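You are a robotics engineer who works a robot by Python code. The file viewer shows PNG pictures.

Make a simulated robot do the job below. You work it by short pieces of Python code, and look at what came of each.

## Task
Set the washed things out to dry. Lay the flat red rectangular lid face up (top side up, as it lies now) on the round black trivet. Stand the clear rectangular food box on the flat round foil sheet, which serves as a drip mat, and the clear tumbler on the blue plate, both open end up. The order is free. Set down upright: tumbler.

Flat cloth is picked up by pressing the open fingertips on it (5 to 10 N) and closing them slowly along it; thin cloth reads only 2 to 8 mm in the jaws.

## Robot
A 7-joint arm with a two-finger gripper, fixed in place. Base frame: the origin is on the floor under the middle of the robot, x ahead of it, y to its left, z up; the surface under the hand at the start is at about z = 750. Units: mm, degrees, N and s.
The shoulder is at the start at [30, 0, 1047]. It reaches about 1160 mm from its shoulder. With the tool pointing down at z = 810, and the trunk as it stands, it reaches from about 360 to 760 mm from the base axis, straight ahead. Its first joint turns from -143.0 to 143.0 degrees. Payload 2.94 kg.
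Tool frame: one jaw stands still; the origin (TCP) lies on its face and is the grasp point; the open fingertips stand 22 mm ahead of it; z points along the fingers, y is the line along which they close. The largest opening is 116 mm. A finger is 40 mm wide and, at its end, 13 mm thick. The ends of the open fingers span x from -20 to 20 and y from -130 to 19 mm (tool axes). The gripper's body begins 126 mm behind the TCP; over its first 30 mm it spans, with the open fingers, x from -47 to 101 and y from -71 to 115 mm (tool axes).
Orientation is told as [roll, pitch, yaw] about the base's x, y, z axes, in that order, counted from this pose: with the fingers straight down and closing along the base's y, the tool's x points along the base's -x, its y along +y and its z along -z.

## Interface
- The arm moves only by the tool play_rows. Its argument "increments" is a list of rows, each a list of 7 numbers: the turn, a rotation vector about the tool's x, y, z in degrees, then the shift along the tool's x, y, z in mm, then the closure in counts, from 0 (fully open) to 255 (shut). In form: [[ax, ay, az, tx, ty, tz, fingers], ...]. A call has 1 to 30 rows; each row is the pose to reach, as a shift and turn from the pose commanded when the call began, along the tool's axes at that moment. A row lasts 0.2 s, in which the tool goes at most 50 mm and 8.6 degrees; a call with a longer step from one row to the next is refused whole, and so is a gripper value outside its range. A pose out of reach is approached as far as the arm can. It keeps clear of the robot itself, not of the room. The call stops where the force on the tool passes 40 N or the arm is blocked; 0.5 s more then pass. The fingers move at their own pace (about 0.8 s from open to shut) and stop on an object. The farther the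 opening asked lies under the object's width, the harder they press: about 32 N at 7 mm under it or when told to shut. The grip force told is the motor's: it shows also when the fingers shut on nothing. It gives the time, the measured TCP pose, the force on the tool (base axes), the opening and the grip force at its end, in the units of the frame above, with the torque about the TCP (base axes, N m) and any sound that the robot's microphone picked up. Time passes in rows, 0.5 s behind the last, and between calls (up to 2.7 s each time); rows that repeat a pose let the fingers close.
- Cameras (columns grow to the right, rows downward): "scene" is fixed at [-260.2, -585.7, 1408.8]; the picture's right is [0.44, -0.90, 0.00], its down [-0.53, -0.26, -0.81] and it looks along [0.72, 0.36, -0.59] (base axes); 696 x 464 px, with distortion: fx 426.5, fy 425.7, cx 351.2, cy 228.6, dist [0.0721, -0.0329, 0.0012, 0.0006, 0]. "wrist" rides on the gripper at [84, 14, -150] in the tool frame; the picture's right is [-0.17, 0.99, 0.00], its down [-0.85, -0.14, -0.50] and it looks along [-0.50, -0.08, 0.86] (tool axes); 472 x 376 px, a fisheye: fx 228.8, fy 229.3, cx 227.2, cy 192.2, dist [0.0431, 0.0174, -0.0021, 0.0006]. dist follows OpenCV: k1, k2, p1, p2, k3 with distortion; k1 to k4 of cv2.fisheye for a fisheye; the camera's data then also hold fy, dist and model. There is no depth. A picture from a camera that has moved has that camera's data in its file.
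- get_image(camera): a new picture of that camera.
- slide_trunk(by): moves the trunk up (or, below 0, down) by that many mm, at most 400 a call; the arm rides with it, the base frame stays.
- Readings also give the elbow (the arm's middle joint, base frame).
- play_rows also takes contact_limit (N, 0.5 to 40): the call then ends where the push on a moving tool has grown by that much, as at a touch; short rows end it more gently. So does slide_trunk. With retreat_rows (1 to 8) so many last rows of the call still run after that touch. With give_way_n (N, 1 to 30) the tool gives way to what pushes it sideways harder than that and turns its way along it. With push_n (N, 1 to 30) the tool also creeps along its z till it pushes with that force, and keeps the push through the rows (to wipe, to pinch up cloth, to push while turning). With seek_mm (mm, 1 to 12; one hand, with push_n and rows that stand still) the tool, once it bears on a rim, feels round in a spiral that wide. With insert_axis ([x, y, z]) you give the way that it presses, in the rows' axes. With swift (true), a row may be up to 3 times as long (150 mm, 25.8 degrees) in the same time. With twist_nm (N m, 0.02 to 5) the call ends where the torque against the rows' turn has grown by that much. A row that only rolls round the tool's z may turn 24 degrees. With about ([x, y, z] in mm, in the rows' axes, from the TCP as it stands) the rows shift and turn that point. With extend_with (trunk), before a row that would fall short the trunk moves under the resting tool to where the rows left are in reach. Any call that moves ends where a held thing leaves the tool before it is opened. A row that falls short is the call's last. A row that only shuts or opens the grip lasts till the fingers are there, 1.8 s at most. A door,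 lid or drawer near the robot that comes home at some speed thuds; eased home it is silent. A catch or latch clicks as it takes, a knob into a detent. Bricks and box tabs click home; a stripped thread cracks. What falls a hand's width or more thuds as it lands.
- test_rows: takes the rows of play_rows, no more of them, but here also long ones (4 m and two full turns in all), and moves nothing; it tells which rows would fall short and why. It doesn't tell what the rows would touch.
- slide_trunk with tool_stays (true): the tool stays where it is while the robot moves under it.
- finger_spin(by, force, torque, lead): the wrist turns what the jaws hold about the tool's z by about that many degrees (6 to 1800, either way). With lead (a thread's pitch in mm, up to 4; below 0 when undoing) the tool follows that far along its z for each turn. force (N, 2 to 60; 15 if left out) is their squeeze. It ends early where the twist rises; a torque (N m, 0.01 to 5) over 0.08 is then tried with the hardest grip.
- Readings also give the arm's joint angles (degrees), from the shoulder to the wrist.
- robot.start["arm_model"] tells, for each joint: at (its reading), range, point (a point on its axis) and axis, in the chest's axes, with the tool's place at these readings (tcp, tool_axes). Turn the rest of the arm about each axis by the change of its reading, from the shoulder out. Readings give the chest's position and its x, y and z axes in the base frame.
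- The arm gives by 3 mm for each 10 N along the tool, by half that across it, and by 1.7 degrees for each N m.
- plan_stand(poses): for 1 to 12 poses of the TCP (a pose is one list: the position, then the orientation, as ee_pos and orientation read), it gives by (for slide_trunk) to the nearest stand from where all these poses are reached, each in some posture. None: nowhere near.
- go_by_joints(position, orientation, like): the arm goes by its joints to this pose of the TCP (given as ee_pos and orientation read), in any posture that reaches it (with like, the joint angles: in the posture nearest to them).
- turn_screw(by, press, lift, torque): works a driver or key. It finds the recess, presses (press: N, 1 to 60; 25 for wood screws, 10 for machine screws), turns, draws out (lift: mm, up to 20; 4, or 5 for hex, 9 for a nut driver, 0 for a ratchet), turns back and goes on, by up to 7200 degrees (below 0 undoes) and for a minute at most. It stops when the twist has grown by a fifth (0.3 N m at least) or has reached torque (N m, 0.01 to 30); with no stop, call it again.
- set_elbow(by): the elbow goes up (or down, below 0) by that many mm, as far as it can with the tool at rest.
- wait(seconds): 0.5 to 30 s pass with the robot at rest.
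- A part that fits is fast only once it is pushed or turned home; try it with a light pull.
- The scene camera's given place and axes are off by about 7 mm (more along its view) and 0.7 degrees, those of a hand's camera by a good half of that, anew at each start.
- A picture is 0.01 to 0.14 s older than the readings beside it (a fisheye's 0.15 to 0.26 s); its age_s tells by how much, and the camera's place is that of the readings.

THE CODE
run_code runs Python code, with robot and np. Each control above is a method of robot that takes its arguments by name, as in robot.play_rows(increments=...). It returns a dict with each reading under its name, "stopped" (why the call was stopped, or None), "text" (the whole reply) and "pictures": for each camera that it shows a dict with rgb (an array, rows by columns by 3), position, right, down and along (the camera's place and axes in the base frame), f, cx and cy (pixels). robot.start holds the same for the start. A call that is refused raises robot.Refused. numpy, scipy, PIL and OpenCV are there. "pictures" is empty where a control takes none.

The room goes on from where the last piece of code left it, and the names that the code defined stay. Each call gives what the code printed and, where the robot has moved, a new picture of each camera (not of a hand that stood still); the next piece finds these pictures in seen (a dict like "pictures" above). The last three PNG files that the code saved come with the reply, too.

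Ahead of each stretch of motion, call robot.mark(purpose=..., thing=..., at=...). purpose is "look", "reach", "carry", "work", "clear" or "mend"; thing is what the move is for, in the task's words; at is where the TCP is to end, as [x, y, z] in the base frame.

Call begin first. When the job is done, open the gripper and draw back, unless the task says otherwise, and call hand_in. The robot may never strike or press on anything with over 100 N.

Request:
begin()

```text
The code runs in /workdir/runs/start0.
time: 0.0
ee_pos: [350.5, -516.6, 996.4]
orientation: [0.1, 0.1, 0.0]
force: [-0.5, -0.8, -0.6]
torque: [0.02, 0.0, -0.01]
finger_gap: 116.0
finger_force: 0.1
joint angles: [47.5, 16.5, 8.5, 14.9, -11.7, 23.2, -56.5]
elbow: [240.8, -349.9, 1416.0]
trunk travel left (down, up): [-225.0, 265.0]
chest position: [0.7, -2.1, 1131.8]
chest axes: [[1.0, 0.0002, -0.0013], [-0.0002, 1.0, 0.0021], [0.0013, -0.0021, 1.0]]
at 0 s; pictures: scene, wrist
```

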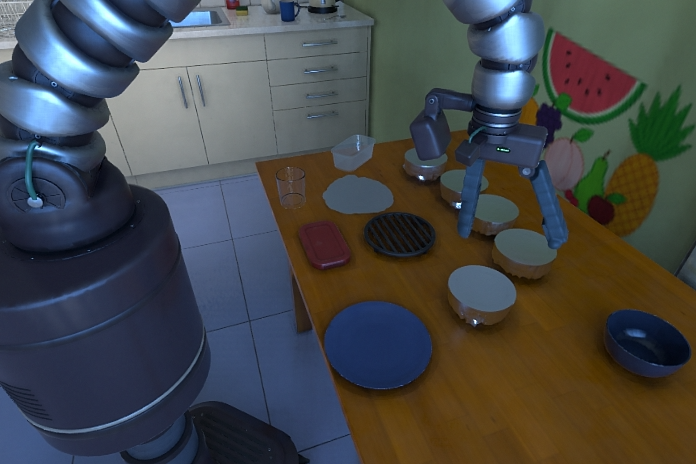

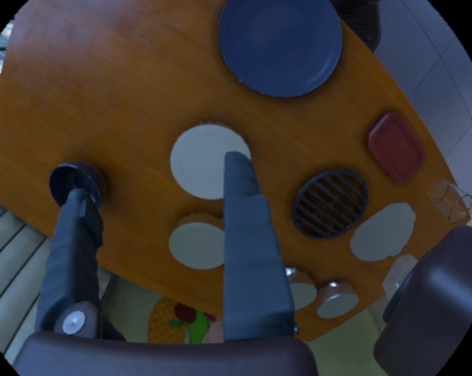

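```python
import cv2
from PIL import Image
print(robot.start.keys())
for k,v in robot.start.items():
    if k not in ('pictures','text'): print(k,v)
for c,p in robot.start['pictures'].items():
    print(c,{k:v for k,v in p.items() if k!='rgb'})
S0=robot.start['pictures']['scene'];W0=robot.start['pictures']['wrist']
def crop(p,box,s,name,gam=0.7):
    im=p['rgb'][box[1]:box[3],box[0]:box[2]]
    im=(255*(im/255.)**gam).astype(np.uint8)
    im=cv2.resize(im,None,fx=s,fy=s,interpolation=cv2.INTER_CUBIC)
    Image.fromarray(im).save(name)
crop(S0,(260,120,460,290),6,'a.png')
crop(W0,(300,90,472,330),5,'b.png')
crop(S0,(230,100,696,464),3,'c.png')
```

```text
dict_keys(['stopped', 'text', 'time', 'ee_pos', 'orientation', 'force', 'torque', 'finger_gap', 'finger_force', 'joint angles', 'elbow', 'trunk travel left (down, up)', 'chest position', 'chest axes', 'pictures', 'arm_model'])
stopped None
time 0.0
ee_pos [350.5, -516.6, 996.4]
orientation [0.1, 0.1, 0.0]
force [-0.5, -0.8, -0.6]
torque [0.02, 0.0, -0.01]
finger_gap 116.0
finger_force 0.1
joint angles [47.5, 16.5, 8.5, 14.9, -11.7, 23.2, -56.5]
elbow [240.8, -349.9, 1416.0]
trunk travel left (down, up) [-225.0, 265.0]
chest position [0.7, -2.1, 1131.8]
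chest axes [[1.0, 0.0002, -0.0013], [-0.0002, 1.0, 0.0021], [0.0013, -0.0021, 1.0]]
arm_model {'at': [47.47, 16.54, 8.53, 14.95, -11.71, 23.22, -56.51], 'range': [[-141.0, 141.0], [-24.0, 37.0], [-36.0, 36.0], [-17.0, 37.0], [-164.0, 164.0], [-39.0, 39.0], [-172.0, 172.0]], 'point': [[28.7, 2.2, -84.0], [66.7, -39.1, 123.7], [128.9, -121.9, 211.8], [239.1, -346.8, 286.1], [274.4, -400.2, 262.6], [348.2, -511.9, 132.3], [348.3, -512.0, 72.3]], 'axis': [[0.0013, -0.0021, -1.0], [2.2109, 2.0278, -0.0014], [0.878, -0.9583, -1.5201], [3.4213, 1.9278, 0.7607], [0.5178, -0.7832, -0.3442], [2.5022, 1.6549, -0.0011], [0.0016, -0.0031, -1.0]], 'slides': [False, False, False, False, False, False, False], 'tcp': [348.7, -512.7, -130.7], 'tool_axes': [[-1.0, 0.0001, -0.0016], [0.0001, 1.0, -0.0031], [0.0016, -0.0031, -1.0]]}
scene {'position': array([-260.2, -585.7, 1408.8]), 'right': array([ 0.4447, -0.8957,  0.    ]), 'down': array([-0.5303, -0.2633, -0.8058]), 'along': array([ 0.7218,  0.3584, -0.5921]), 'f': 426.5, 'cx': 351.2, 'cy': 228.6, 'fy': 425.7, 'dist': array([ 0.0721, -0.0329,  0.0012,  0.0006,  0.    ]), 'model': 'radial', 'age_s': 0.042}
wrist {'position': array([ 268.9, -503. , 1144.7]), 'right': array([0.1653, 0.9863, 0.0013]), 'down': array([ 0.8526, -0.1436,  0.5025]), 'along': array([ 0.4957, -0.0819, -0.8646]), 'f': 228.8, 'cx': 227.2, 'cy': 192.2, 'fy': 229.3, 'dist': array([ 0.0431,  0.0174, -0.0021,  0.0006]), 'model': 'fisheye', 'age_s': 0.216}
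at 0 s; pictures: a.png, b.png, c.png
```

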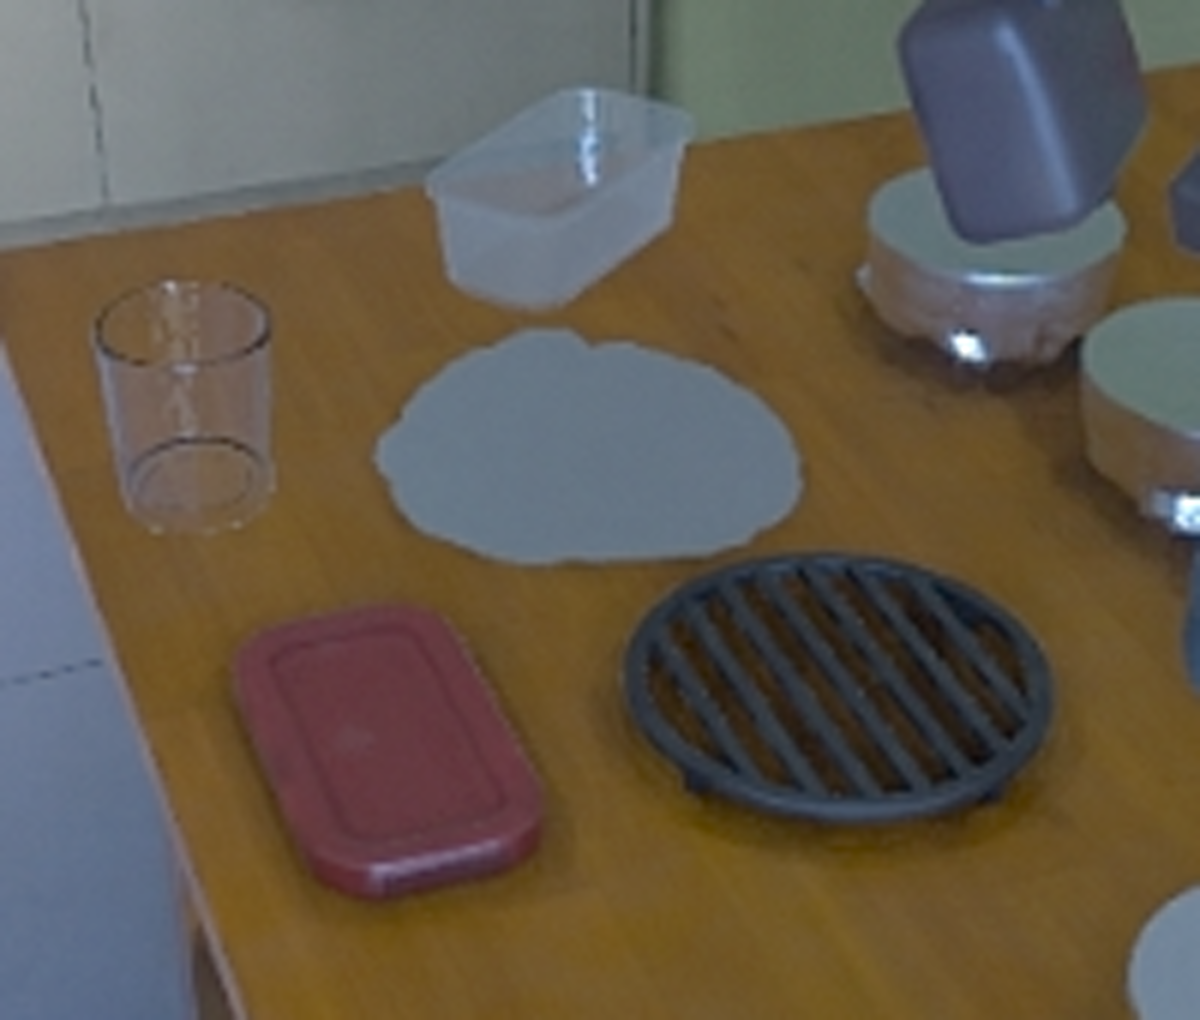

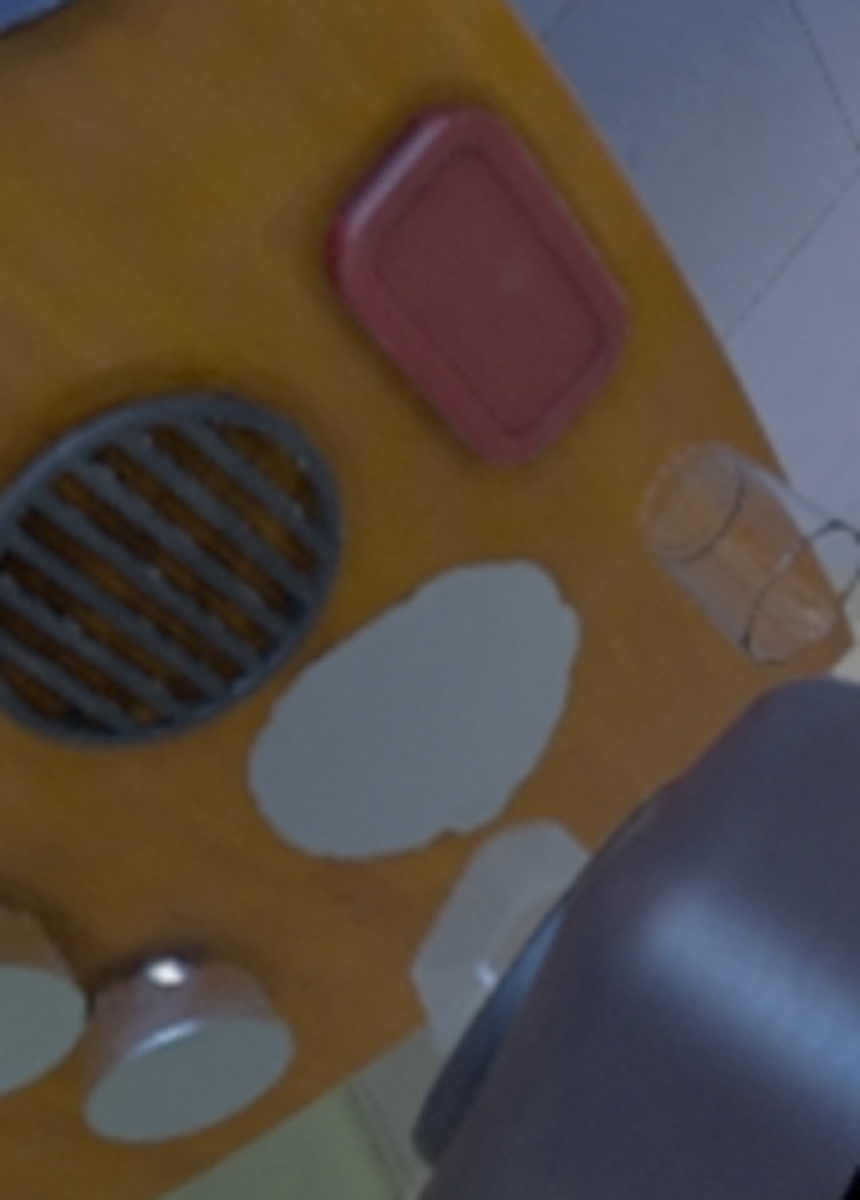

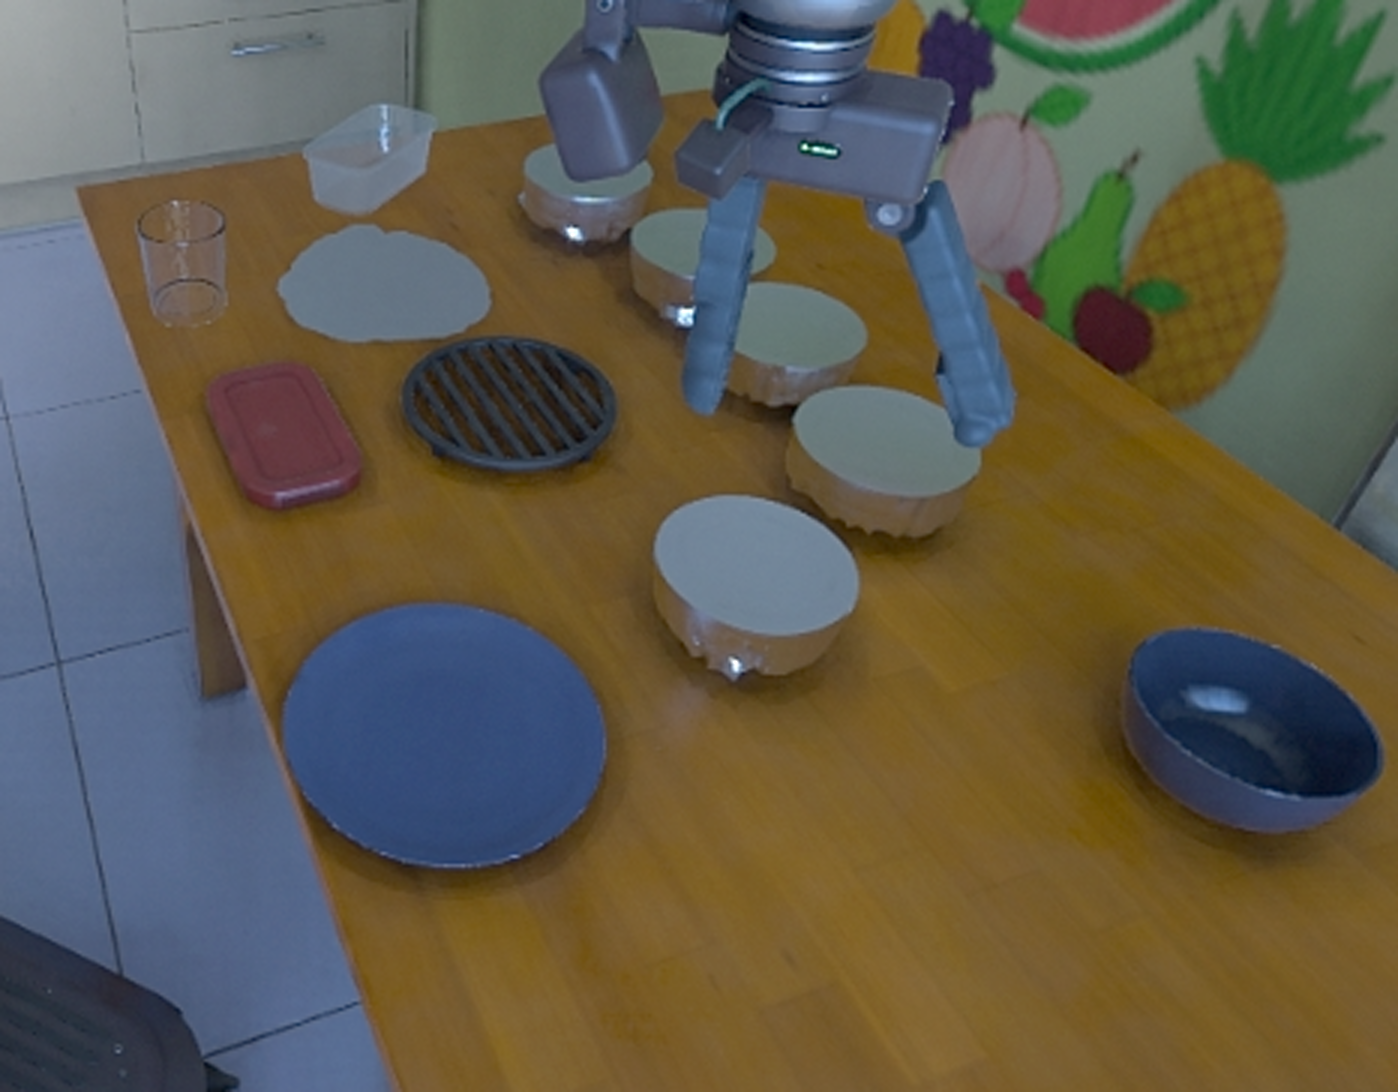

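```python
from scipy.spatial.transform import Rotation as Rot
from scipy.optimize import least_squares
np.set_printoptions(precision=1,suppress=True)
def Kof(p): return np.array([[p['f'],0,p['cx']],[0,p['fy'],p['cy']],[0,0,1.]])
def Rof(p):
    M=np.array([p['right'],p['down'],p['along']]).T
    u,s,vt=np.linalg.svd(M); return u@vt
def ray(p,uv):
    uv=np.array(uv,float).reshape(-1,1,2)
    if p['model']=='fisheye': n=cv2.fisheye.undistortPoints(uv,Kof(p),np.array(p['dist'],float))
    else: n=cv2.undistortPoints(uv,Kof(p),np.array(p['dist'],float))
    n=n.reshape(-1,2); d=np.c_[n,np.ones(len(n))]@Rof(p).T
    return d/np.linalg.norm(d,axis=1)[:,None]
def onz(p,uv,z):
    d=ray(p,uv); o=np.array(p['position'])
    return o+d*((z-o[2])/d[:,2])[:,None]
def proj(p,X):
    X=np.array(X,float).reshape(-1,3); c=(X-p['position'])@Rof(p)
    if p['model']=='fisheye':
        r=np.hypot(c[:,0],c[:,1]); th=np.arctan2(r,c[:,2]); k=p['dist']
        td=th*(1+k[0]*th**2+k[1]*th**4+k[2]*th**6+k[3]*th**8)
        return np.c_[p['f']*td*c[:,0]/r+p['cx'],p['fy']*td*c[:,1]/r+p['cy']]
    uv,_=cv2.projectPoints(c,np.zeros(3),np.zeros(3),Kof(p),np.array(p['dist'],float))
    return uv.reshape(-1,2)
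def tri(ps,uvs):
    A=np.zeros((3,3));b=np.zeros(3);L=[]
    for p,uv in zip(ps,uvs):
        d=ray(p,uv)[0];M=np.eye(3)-np.outer(d,d);A+=M;b+=M@p['position'];L.append((M,p['position']))
    X=np.linalg.solve(A,b);return X,[round(float(np.linalg.norm(M@(X-o))),1) for M,o in L]
def A(x,y): return (260+(x+.5)/6-.5,120+(y+.5)/6-.5)
def B(x,y): return (300+(x+.5)/5-.5,90+(y+.5)/5-.5)
def C(x,y): return (230+(x+.5)/3-.5,100+(y+.5)/3-.5)
print('lid spot',tri([S0,W0],[A(352,740),B(515,275)]))
print('foil notch',tri([S0,W0],[A(590,346),B(445,832)]))
print('tumbler bot',tri([S0,W0],[A(198,485),B(695,503)]))
print('tumbler top',tri([S0,W0],[A(183,323),B(808,592)]))
print('trivet',tri([S0,W0],[A(838,682),B(150,565)]))
print('table corner',tri([S0,W0],[C(77,187),B(852,645)]))
def ortho(p,z,x0,x1,y0,y1,s,name=None,gam=0.7,grid=50):
    # picture: up = +x, left = +y
    xs=np.arange(x1,x0,-1/s);ys=np.arange(y1,y0,-1/s)
    YY,XX=np.meshgrid(ys,xs)
    uv=proj(p,np.c_[XX.ravel(),YY.ravel(),np.full(XX.size,z)]).reshape(len(xs),len(ys),2).astype(np.float32)
    im=cv2.remap(p['rgb'],uv[...,0],uv[...,1],cv2.INTER_CUBIC)
    im=(255*(im/255.)**gam).astype(np.uint8)
    ov=im.copy()
    for x in range(int(np.ceil(x0/grid))*grid,int(x1),grid):
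        r=int((x1-x)*s);cv2.line(ov,(0,r),(len(ys),r),(255,255,0),1);cv2.putText(im,str(x),(2,r-2),0,.45,(255,255,255),1)
    for y in range(int(np.ceil(y0/grid))*grid,int(y1),grid):
        c=int((y1-y)*s);cv2.line(ov,(c,0),(c,len(xs)),(255,255,0),1);cv2.putText(im,str(y),(c+2,12),0,.45,(255,255,255),1)
    im=cv2.addWeighted(im,.75,ov,.25,0)
    if name: Image.fromarray(im).save(name)
    return im
ortho(S0,750,50,950,-650,450,1.1,'a.png');ortho(W0,750,50,950,-650,450,1.1,'b.png');
```

```text
lid spot (array([ 443.6, -148.7,  753. ]), [5.6, 5.6])
foil notch (array([842.3, -63.7, 715.7]), [4.4, 4.4])
tumbler bot (array([590.8,  23.2, 744.4]), [5.0, 5.0])
tumbler top (array([591.8,  24.3, 831.3]), [5.1, 5.1])
trivet (array([ 543.5, -326. ,  774.3]), [8.6, 8.6])
table corner (array([761.1, 283.9, 726.8]), [5.3, 5.3])
at 0 s; pictures: a.png, b.png
```

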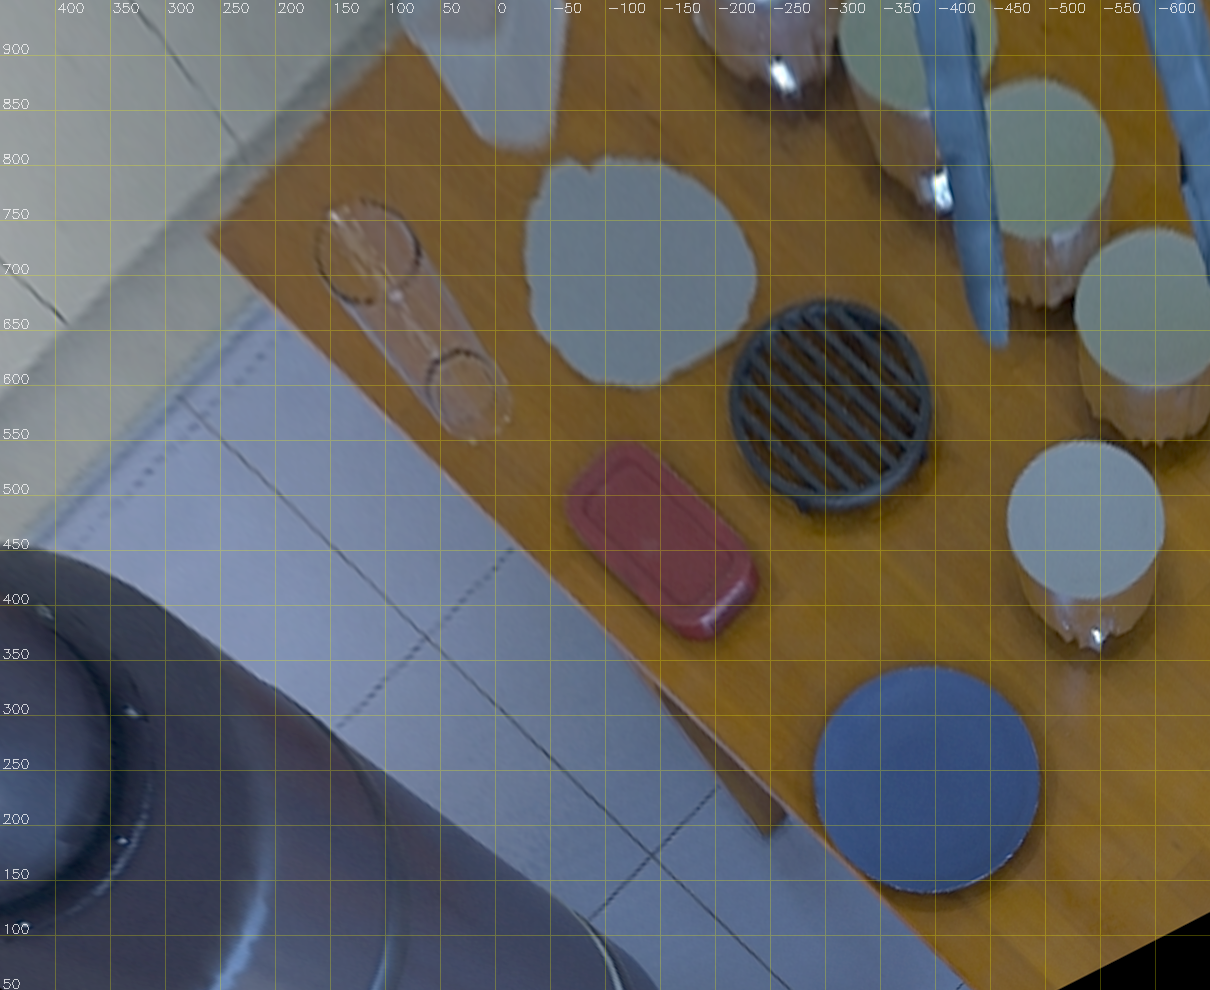

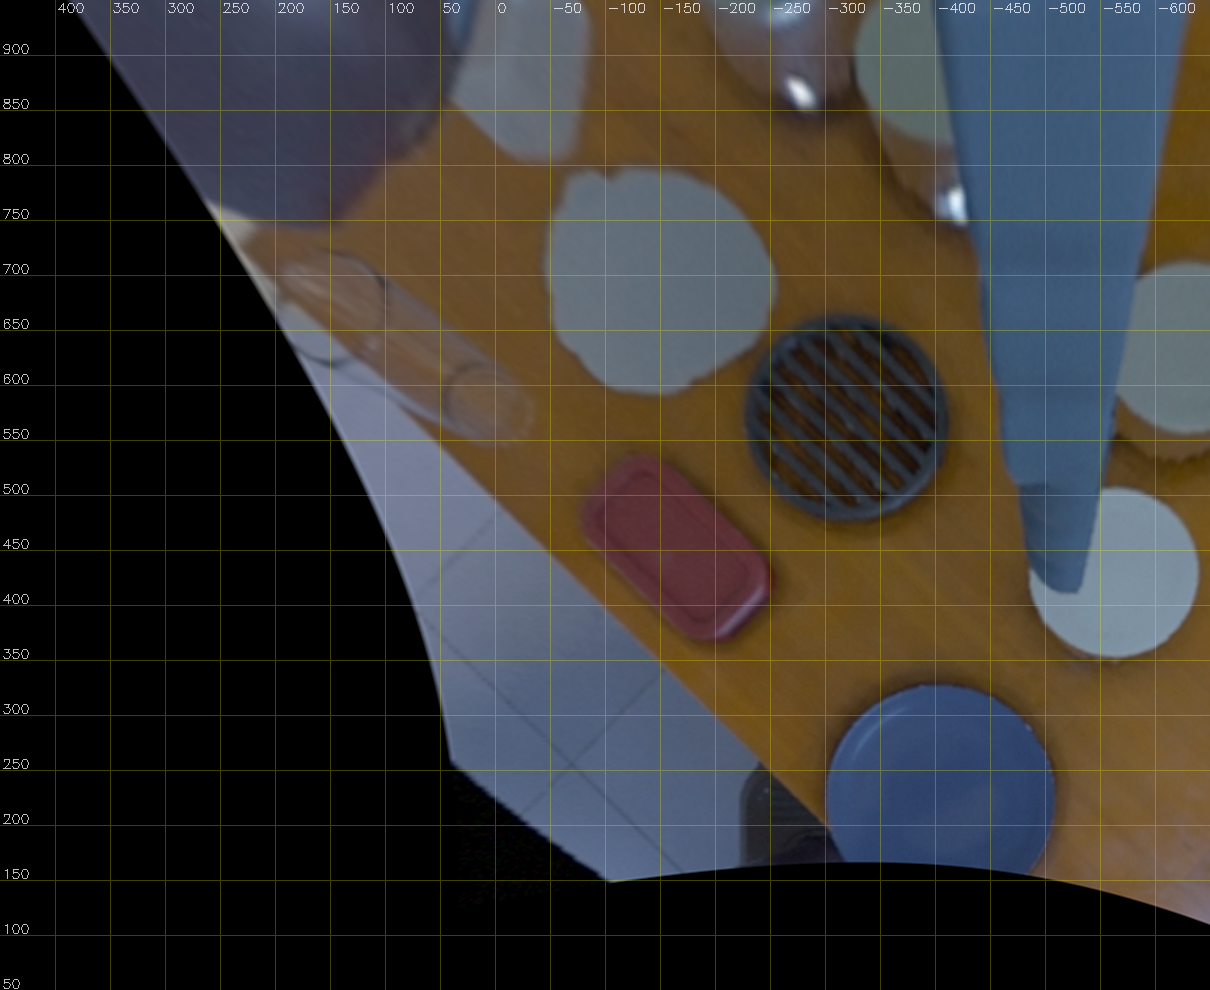

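```python
crop(S0,(400,70,600,270),6,'a.png',0.6)
crop(S0,(320,125,390,180),16,'b.png',0.8)
def onx(p,uv,x):
    d=ray(p,uv); o=np.array(p['position'])
    return o+d*((x-o[0])/d[:,0])[:,None]
T0=np.array(robot.start['ee_pos'])
print('pivot',onx(S0,[C(890,213)],325)-T0,'tip',onx(S0,[C(975,444)],340)-T0,'fixed tip',onx(S0,[C(703,412)],340)-T0)
print('tri pivot',tri([S0,W0],[C(890,213),(74,322)])[0]-T0)
print('box rim');
for z in (800,810,820):
    print(z,onz(S0,[A(425,185),A(545,220),A(697,122),A(580,87)],z))
print('box base',onz(S0,[A(450,283),A(540,310),A(672,222)],750))
for P in ([880,-10,790,0,0,0],[880,-10,790,0,-15,0],[880,-10,790,0,15,0],[700,-135,790,0,0,0],[225,-400,810,0,0,0],[420,-115,772,0,0,43]):
    try: print(P,robot.plan_stand(poses=[P])['text'])
    except Exception as e: print(P,e)
```

```text
pivot [[-25.5 -50.7 121.7]] tip [[ -10.5 -118.    -2.6]] fixed tip [[-10.5  16.1 -28. ]]
tri pivot [-20.7 -50.5 118.2]
box rim
800 [[832.2  31.1 800. ]
 [824.1 -44.6 800. ]
 [969.1 -67.1 800. ]
 [982.6  12.  800. ]]
810 [[814.3  21.  810. ]
 [806.3 -53.5 810. ]
 [949.  -75.7 810. ]
 [962.2   2.2 810. ]]
820 [[796.4  10.9 820. ]
 [788.5 -62.4 820. ]
 [928.8 -84.2 820. ]
 [941.8  -7.6 820. ]]
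box base [[823.3  12.5 750. ]
 [818.  -44.6 750. ]
 [942.7 -65.4 750. ]]
[880, -10, 790, 0, 0, 0] by: None
[880, -10, 790, 0, -15, 0] by: None
[880, -10, 790, 0, 15, 0] by: None
[700, -135, 790, 0, 0, 0] by: 0.0
[225, -400, 810, 0, 0, 0] by: 0.0
[420, -115, 772, 0, 0, 43] by: 0.0
at 0 s; pictures: scene, wrist, a.png, b.png
```

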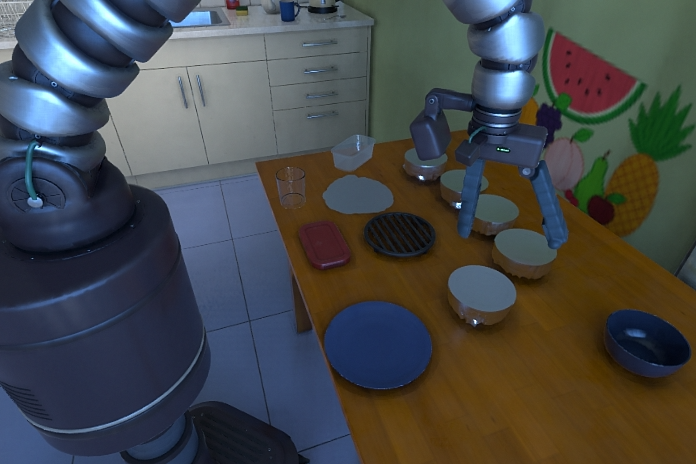

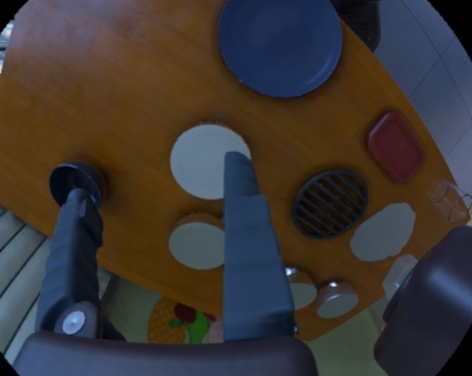

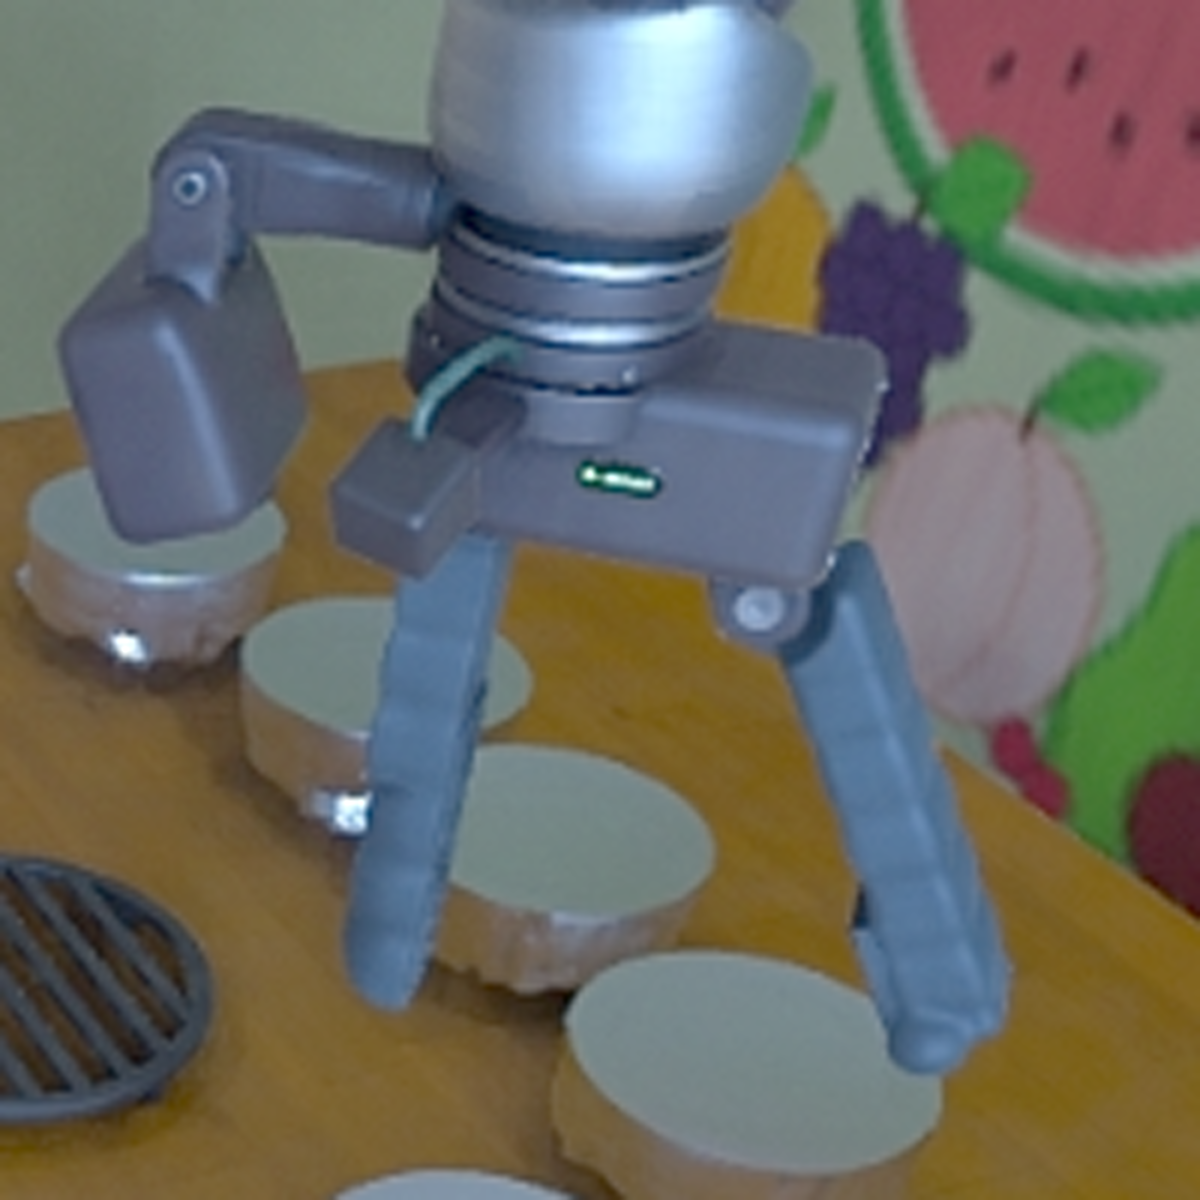

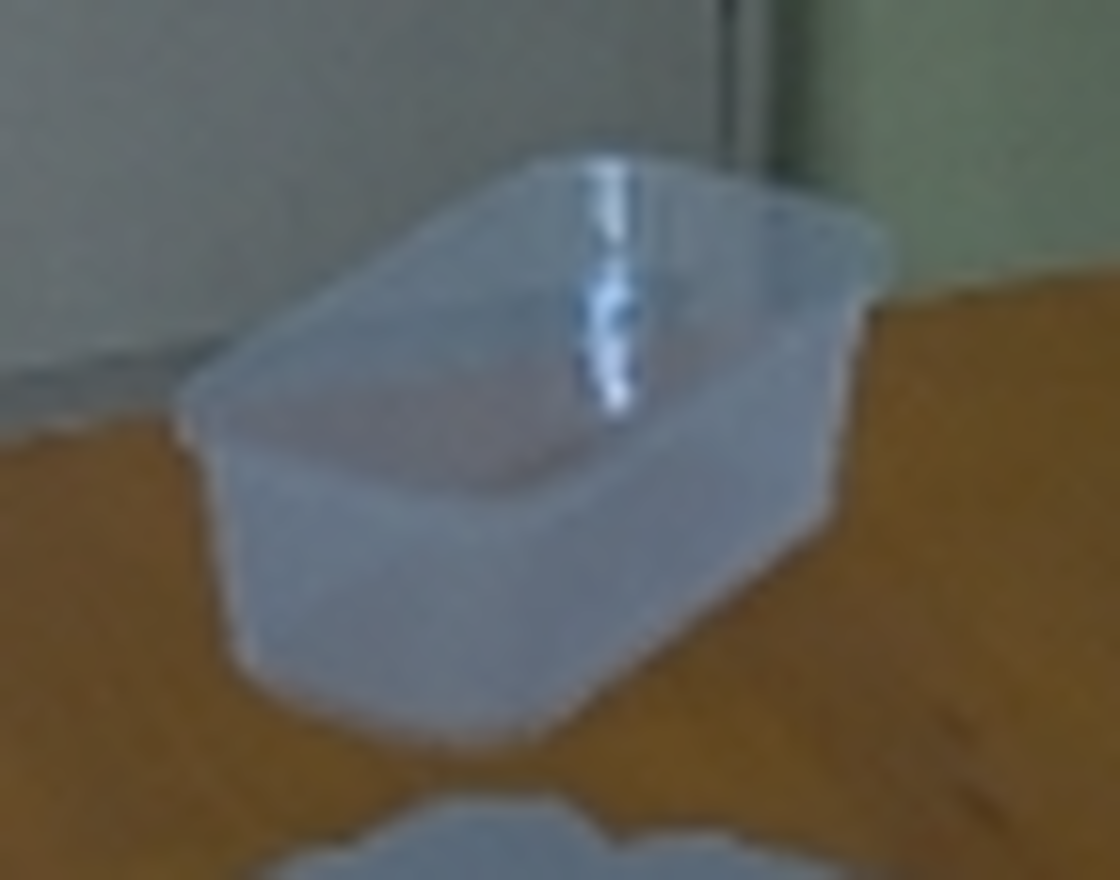

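```python
for x in (840,870,890):
  for pit in (-20,-25,-30,-35,-40,-50):
    P=[x,20,790,0,pit,-8]
    print(P,robot.plan_stand(poses=[P])['text'], '| with foil', robot.plan_stand(poses=[P,[690,-90,790,0,pit,-8],[x-30,10,850,0,pit,-8]])['text'])
crop(W0,(30,130,310,350),4,'a.png',0.6)
ortho(S0,764,330,570,-280,-30,4,'b.png',grid=20);ortho(W0,764,330,570,-280,-30,4,'c.png',grid=20);
```

```text
[840, 20, 790, 0, -20, -8] by: 0.0 | with foil by: 0.0
[840, 20, 790, 0, -25, -8] by: 0.0 | with foil by: 0.0
[840, 20, 790, 0, -30, -8] by: 0.0 | with foil by: 0.0
[840, 20, 790, 0, -35, -8] by: 0.0 | with foil by: 0.0
[840, 20, 790, 0, -40, -8] by: 0.0 | with foil by: 0.0
[840, 20, 790, 0, -50, -8] by: 0.0 | with foil by: 0.0
[870, 20, 790, 0, -20, -8] by: None | with foil by: None
[870, 20, 790, 0, -25, -8] by: 0.0 | with foil by: 0.0
[870, 20, 790, 0, -30, -8] by: 0.0 | with foil by: 0.0
[870, 20, 790, 0, -35, -8] by: 0.0 | with foil by: 0.0
[870, 20, 790, 0, -40, -8] by: 0.0 | with foil by: 0.0
[870, 20, 790, 0, -50, -8] by: 0.0 | with foil by: 0.0
[890, 20, 790, 0, -20, -8] by: None | with foil by: None
[890, 20, 790, 0, -25, -8] by: -100.0 | with foil by: -100.0
[890, 20, 790, 0, -30, -8] by: 0.0 | with foil by: 0.0
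[890, 20, 790, 0, -35, -8] by: 0.0 | with foil by: 0.0
[890, 20, 790, 0, -40, -8] by: 0.0 | with foil by: 0.0
[890, 20, 790, 0, -50, -8] by: 0.0 | with foil by: 0.0
at 0 s; pictures: scene, wrist, a.png, b.png, c.png
```

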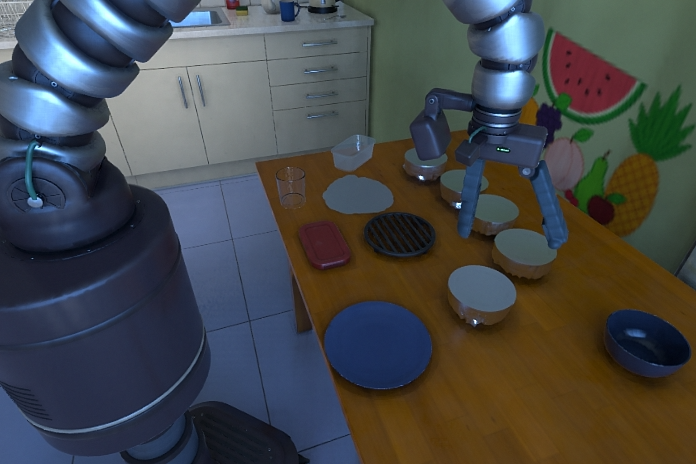

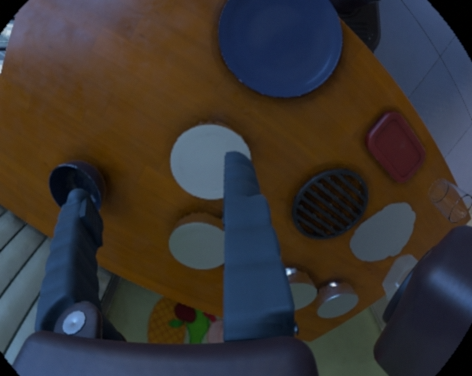

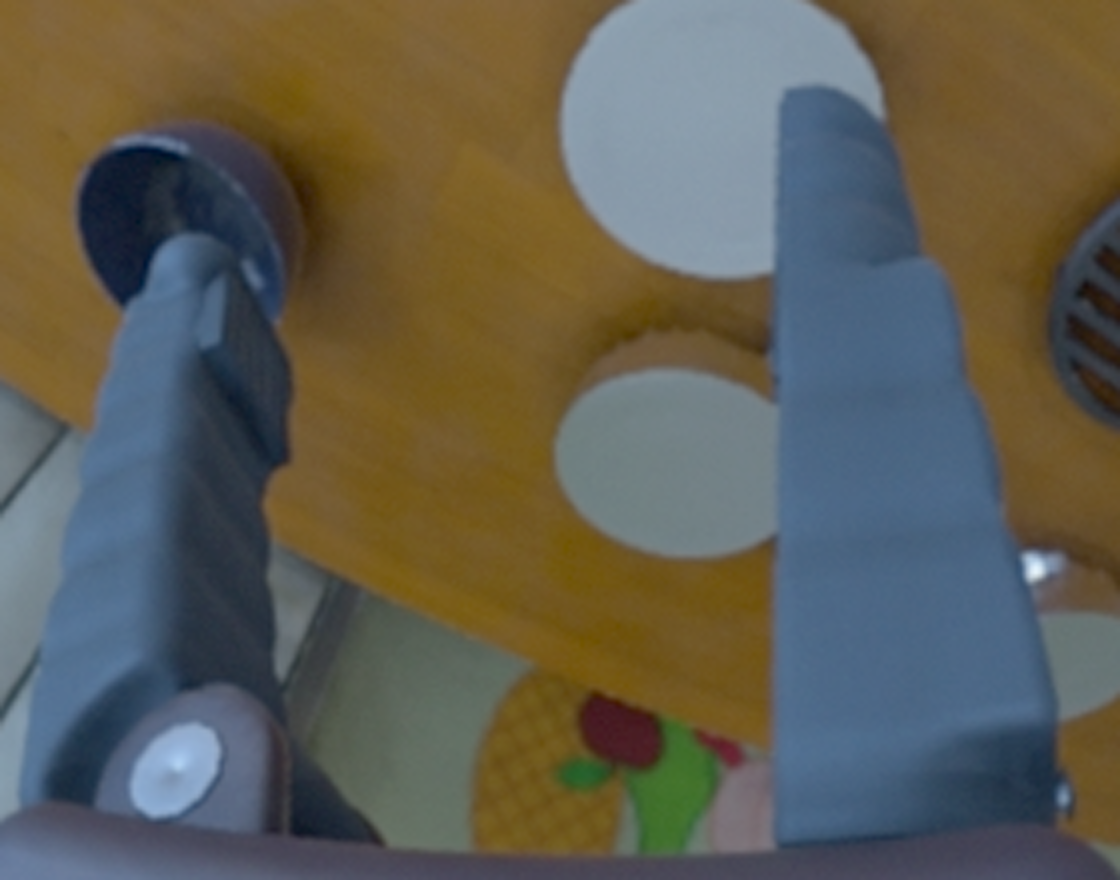

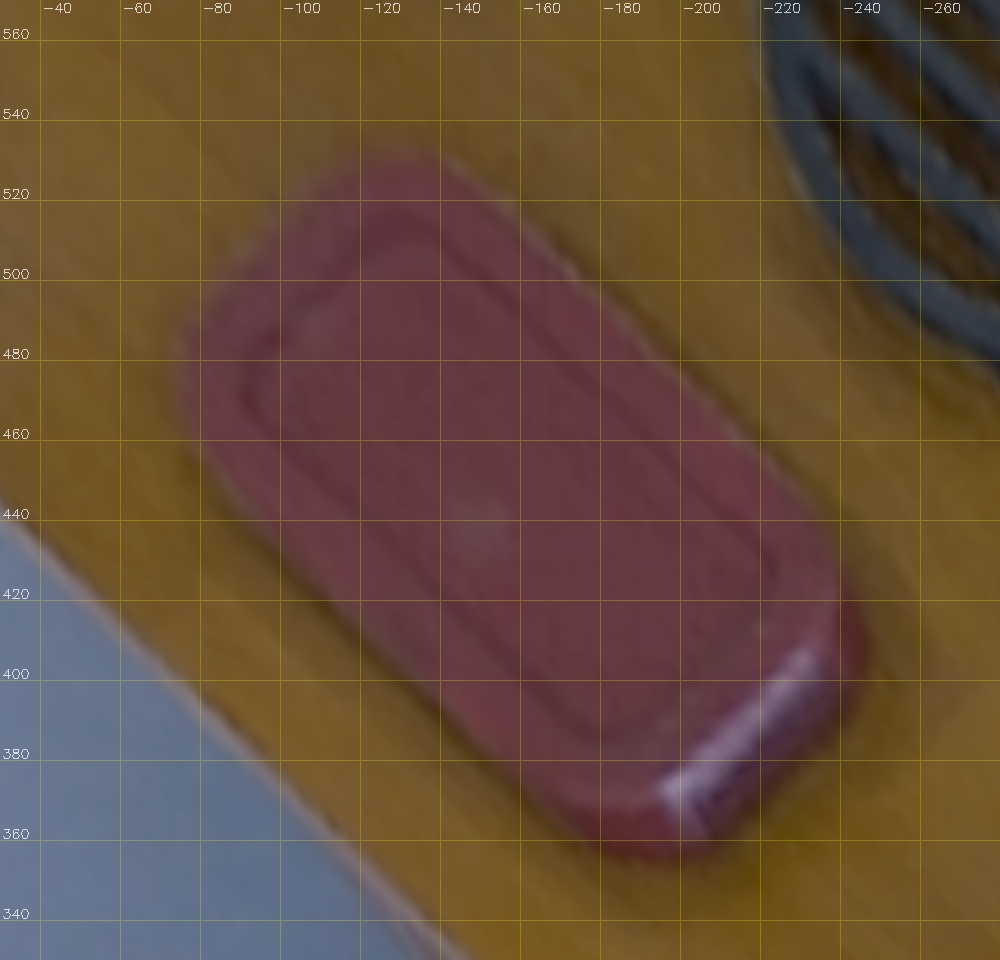

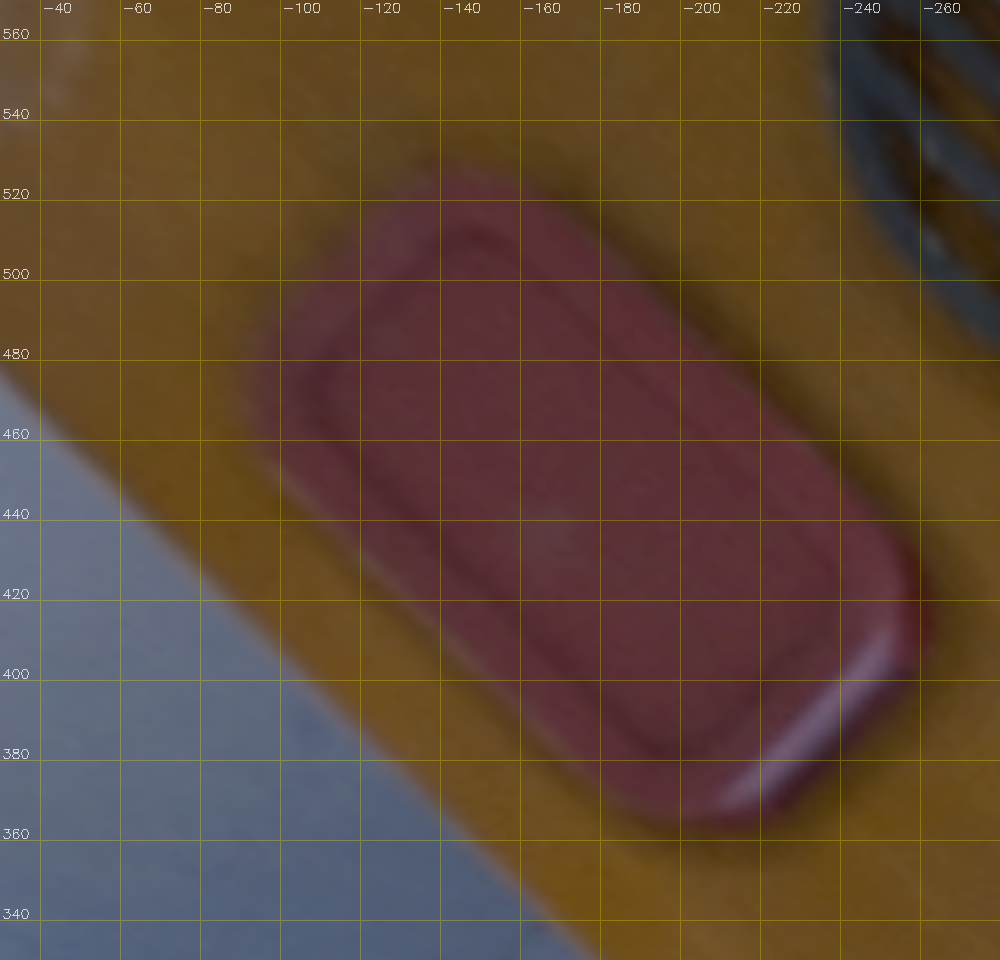

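```python
R0=np.diag([-1.,1,-1])
def Rt(o): return Rot.from_euler('xyz',o,degrees=True).as_matrix()@R0
def eul(R): return Rot.from_matrix(R@R0.T).as_euler('xyz',degrees=True)
last=dict(robot.start); G=[0]
def totool(r,X): return (np.array(X)-r['ee_pos'])@Rt(r['orientation'])
def Wa(x,y): return (30+(x+.5)/4-.5,130+(y+.5)/4-.5)
for nm,uv in dict(mtip=(195,232),pad1=(222,272),pad2=(215,345),ftip=(800,88)).items():
    for xx in (5,10,15):
        print(nm,xx,totool(last,onx(W0,[Wa(*uv)],350.5-xx)))
from scipy.spatial.transform import Slerp
def path(wps,v=32,w=6.5,rnd=30,grip=None,ease=True):
    """wps: list of (pos,ori). rounded polyline, eased; grip: function of fraction or number"""
    p0=np.array(last['ee_pos'],float);Rc=Rt(last['orientation'])
    P=[p0]+[np.array(a,float) for a,b in wps];Rs=Rot.from_matrix([Rc]+[Rt(b) for a,b in wps])
    L=[max(np.linalg.norm(P[i+1]-P[i]),np.degrees((Rs[i].inv()*Rs[i+1]).magnitude())*v/w,1e-3) for i in range(len(wps))]
    S=np.r_[0,np.cumsum(L)];sl=Slerp(S,Rs);P=np.array(P)
    n=max(2,int(np.ceil(S[-1]/v))+(2 if ease else 0))
    wts=np.ones(n)
    if ease and n>=5: wts[0]=.35;wts[1]=.75;wts[-2]=.65;wts[-1]=.25
    elif ease and n>=3: wts[0]=.6;wts[-1]=.4
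    ss=np.cumsum(wts)/wts.sum()*S[-1];rows=[]
    for s in ss:
        h=min(rnd,s,S[-1]-s);t=np.clip(s+np.linspace(-h,h,11),0,S[-1])
        p=np.array([np.interp(t,S,P[:,k]).mean() for k in range(3)]);R=sl(t).mean().as_matrix()
        g=G[0] if grip is None else (grip(s/S[-1]) if callable(grip) else grip)
        rows.append([*Rot.from_matrix(Rc.T@R).as_rotvec(degrees=True),*(Rc.T@(p-p0)),float(g)])
    return [[float(x) for x in r] for r in rows]
def show(r):
    print({k:r.get(k) for k in ('stopped','time','ee_pos','orientation','force','torque','finger_gap','finger_force','joint angles','trunk travel left (down, up)')})
def play(rows,**k):
    global last
    r=robot.play_rows(increments=rows,**k);last=r;G[0]=rows[-1][6];print(r['text']);return r
def yax(yaw): return np.array([-np.sin(np.radians(yaw)),np.cos(np.radians(yaw)),0])
def xax(yaw): return np.array([np.cos(np.radians(yaw)),np.sin(np.radians(yaw)),0])
tp=np.array([447,-167,850.])+yax(43)*55
rows=path([(tp+[-10,-40,50],[0,0,40]),(tp,[0,0,43])],v=38)
print(len(rows),tp);t=robot.test_rows(increments=rows);print(t['text'])
```

```text
mtip 5 [[   4.9 -161.6   41.2]]
mtip 10 [[   9.9 -150.2   28.9]]
mtip 15 [[  15.  -138.7   16.5]]
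pad1 5 [[   5.  -133.7   13.5]]
pad1 10 [[  10.  -124.1    2.9]]
pad1 15 [[  15.  -114.5   -7.6]]
pad2 5 [[   5.  -114.8  -19.1]]
pad2 10 [[  10.  -106.4  -27.6]]
pad2 15 [[ 15.1 -98.  -36. ]]
ftip 5 [[ 4.9  3.3 63.4]]
ftip 10 [[ 9.9  4.  49.6]]
ftip 15 [[14.9  4.7 35.8]]
14 [ 409.5 -126.8  850. ]
every row is in reach
at 0 s; pictures: scene, wrist
```

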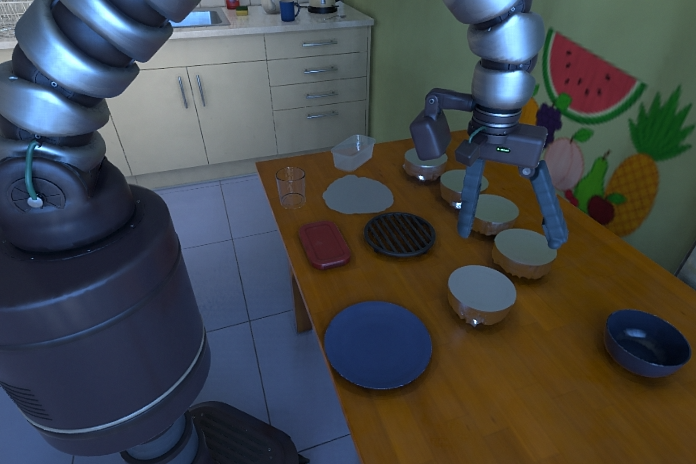

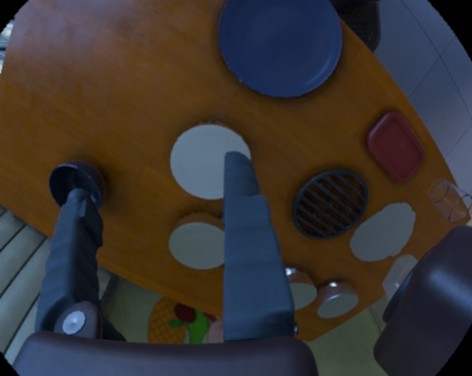

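```python
robot.mark(purpose='reach',thing='red lid',at=tp.tolist())
r=play(rows)
```

```text
time: 3.9
ee_pos: [409.7, -126.1, 851.0]
orientation: [-0.2, 0.1, 42.8]
force: [-0.2, -0.8, 0.2]
torque: [0.0, -0.02, 0.01]
finger_gap: 116.0
finger_force: 0.0
joint angles: [17.9, 13.1, 1.3, 32.0, -9.2, 4.3, -53.4]
elbow: [364.0, -116.6, 1375.6]
joints allow a turn about the tool's z of: [290.0, -160.0]
trunk travel left (down, up): [-225.0, 265.0]
chest position: [1.7, -0.4, 1129.6]
chest axes: [[1.0, 0.0, -0.0015], [0.0, 1.0, 0.0006], [0.0015, -0.0006, 1.0]]
at 4 s; pictures: scene, wrist
```

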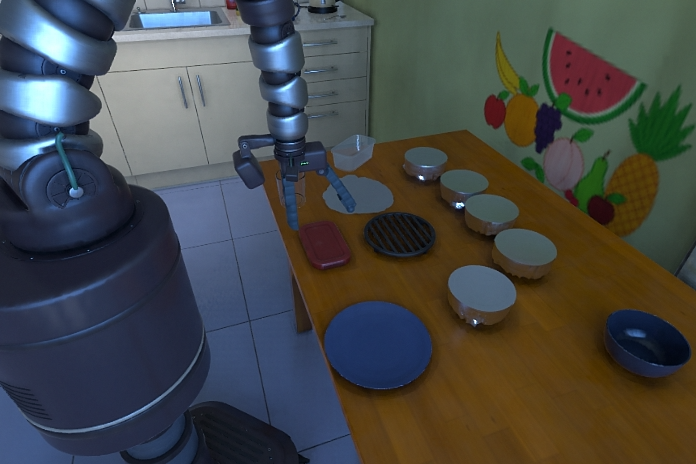

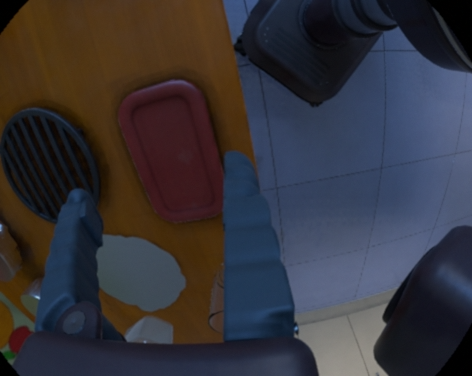

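```python
W1=seen['wrist'];S1=seen['scene'];r1=r
print({k:v for k,v in W1.items() if k!='rgb'})
crop(W1,(100,60,270,240),6,'a.png',0.6)
ortho(W1,764,330,570,-280,-30,4,'b.png',grid=20);
ortho(W1,750,300,950,-500,150,1.6,'c.png');
```

```text
{'position': array([ 339.5, -173.7,  999.8]), 'right': array([-0.6,  0.8, -0. ]), 'down': array([0.7, 0.5, 0.5]), 'along': array([ 0.4,  0.3, -0.9]), 'f': 228.8, 'cx': 227.2, 'cy': 192.2, 'fy': 229.3, 'dist': array([ 0.,  0., -0.,  0.]), 'model': 'fisheye', 'age_s': 0.209}
at 4 s; pictures: a.png, b.png, c.png
```

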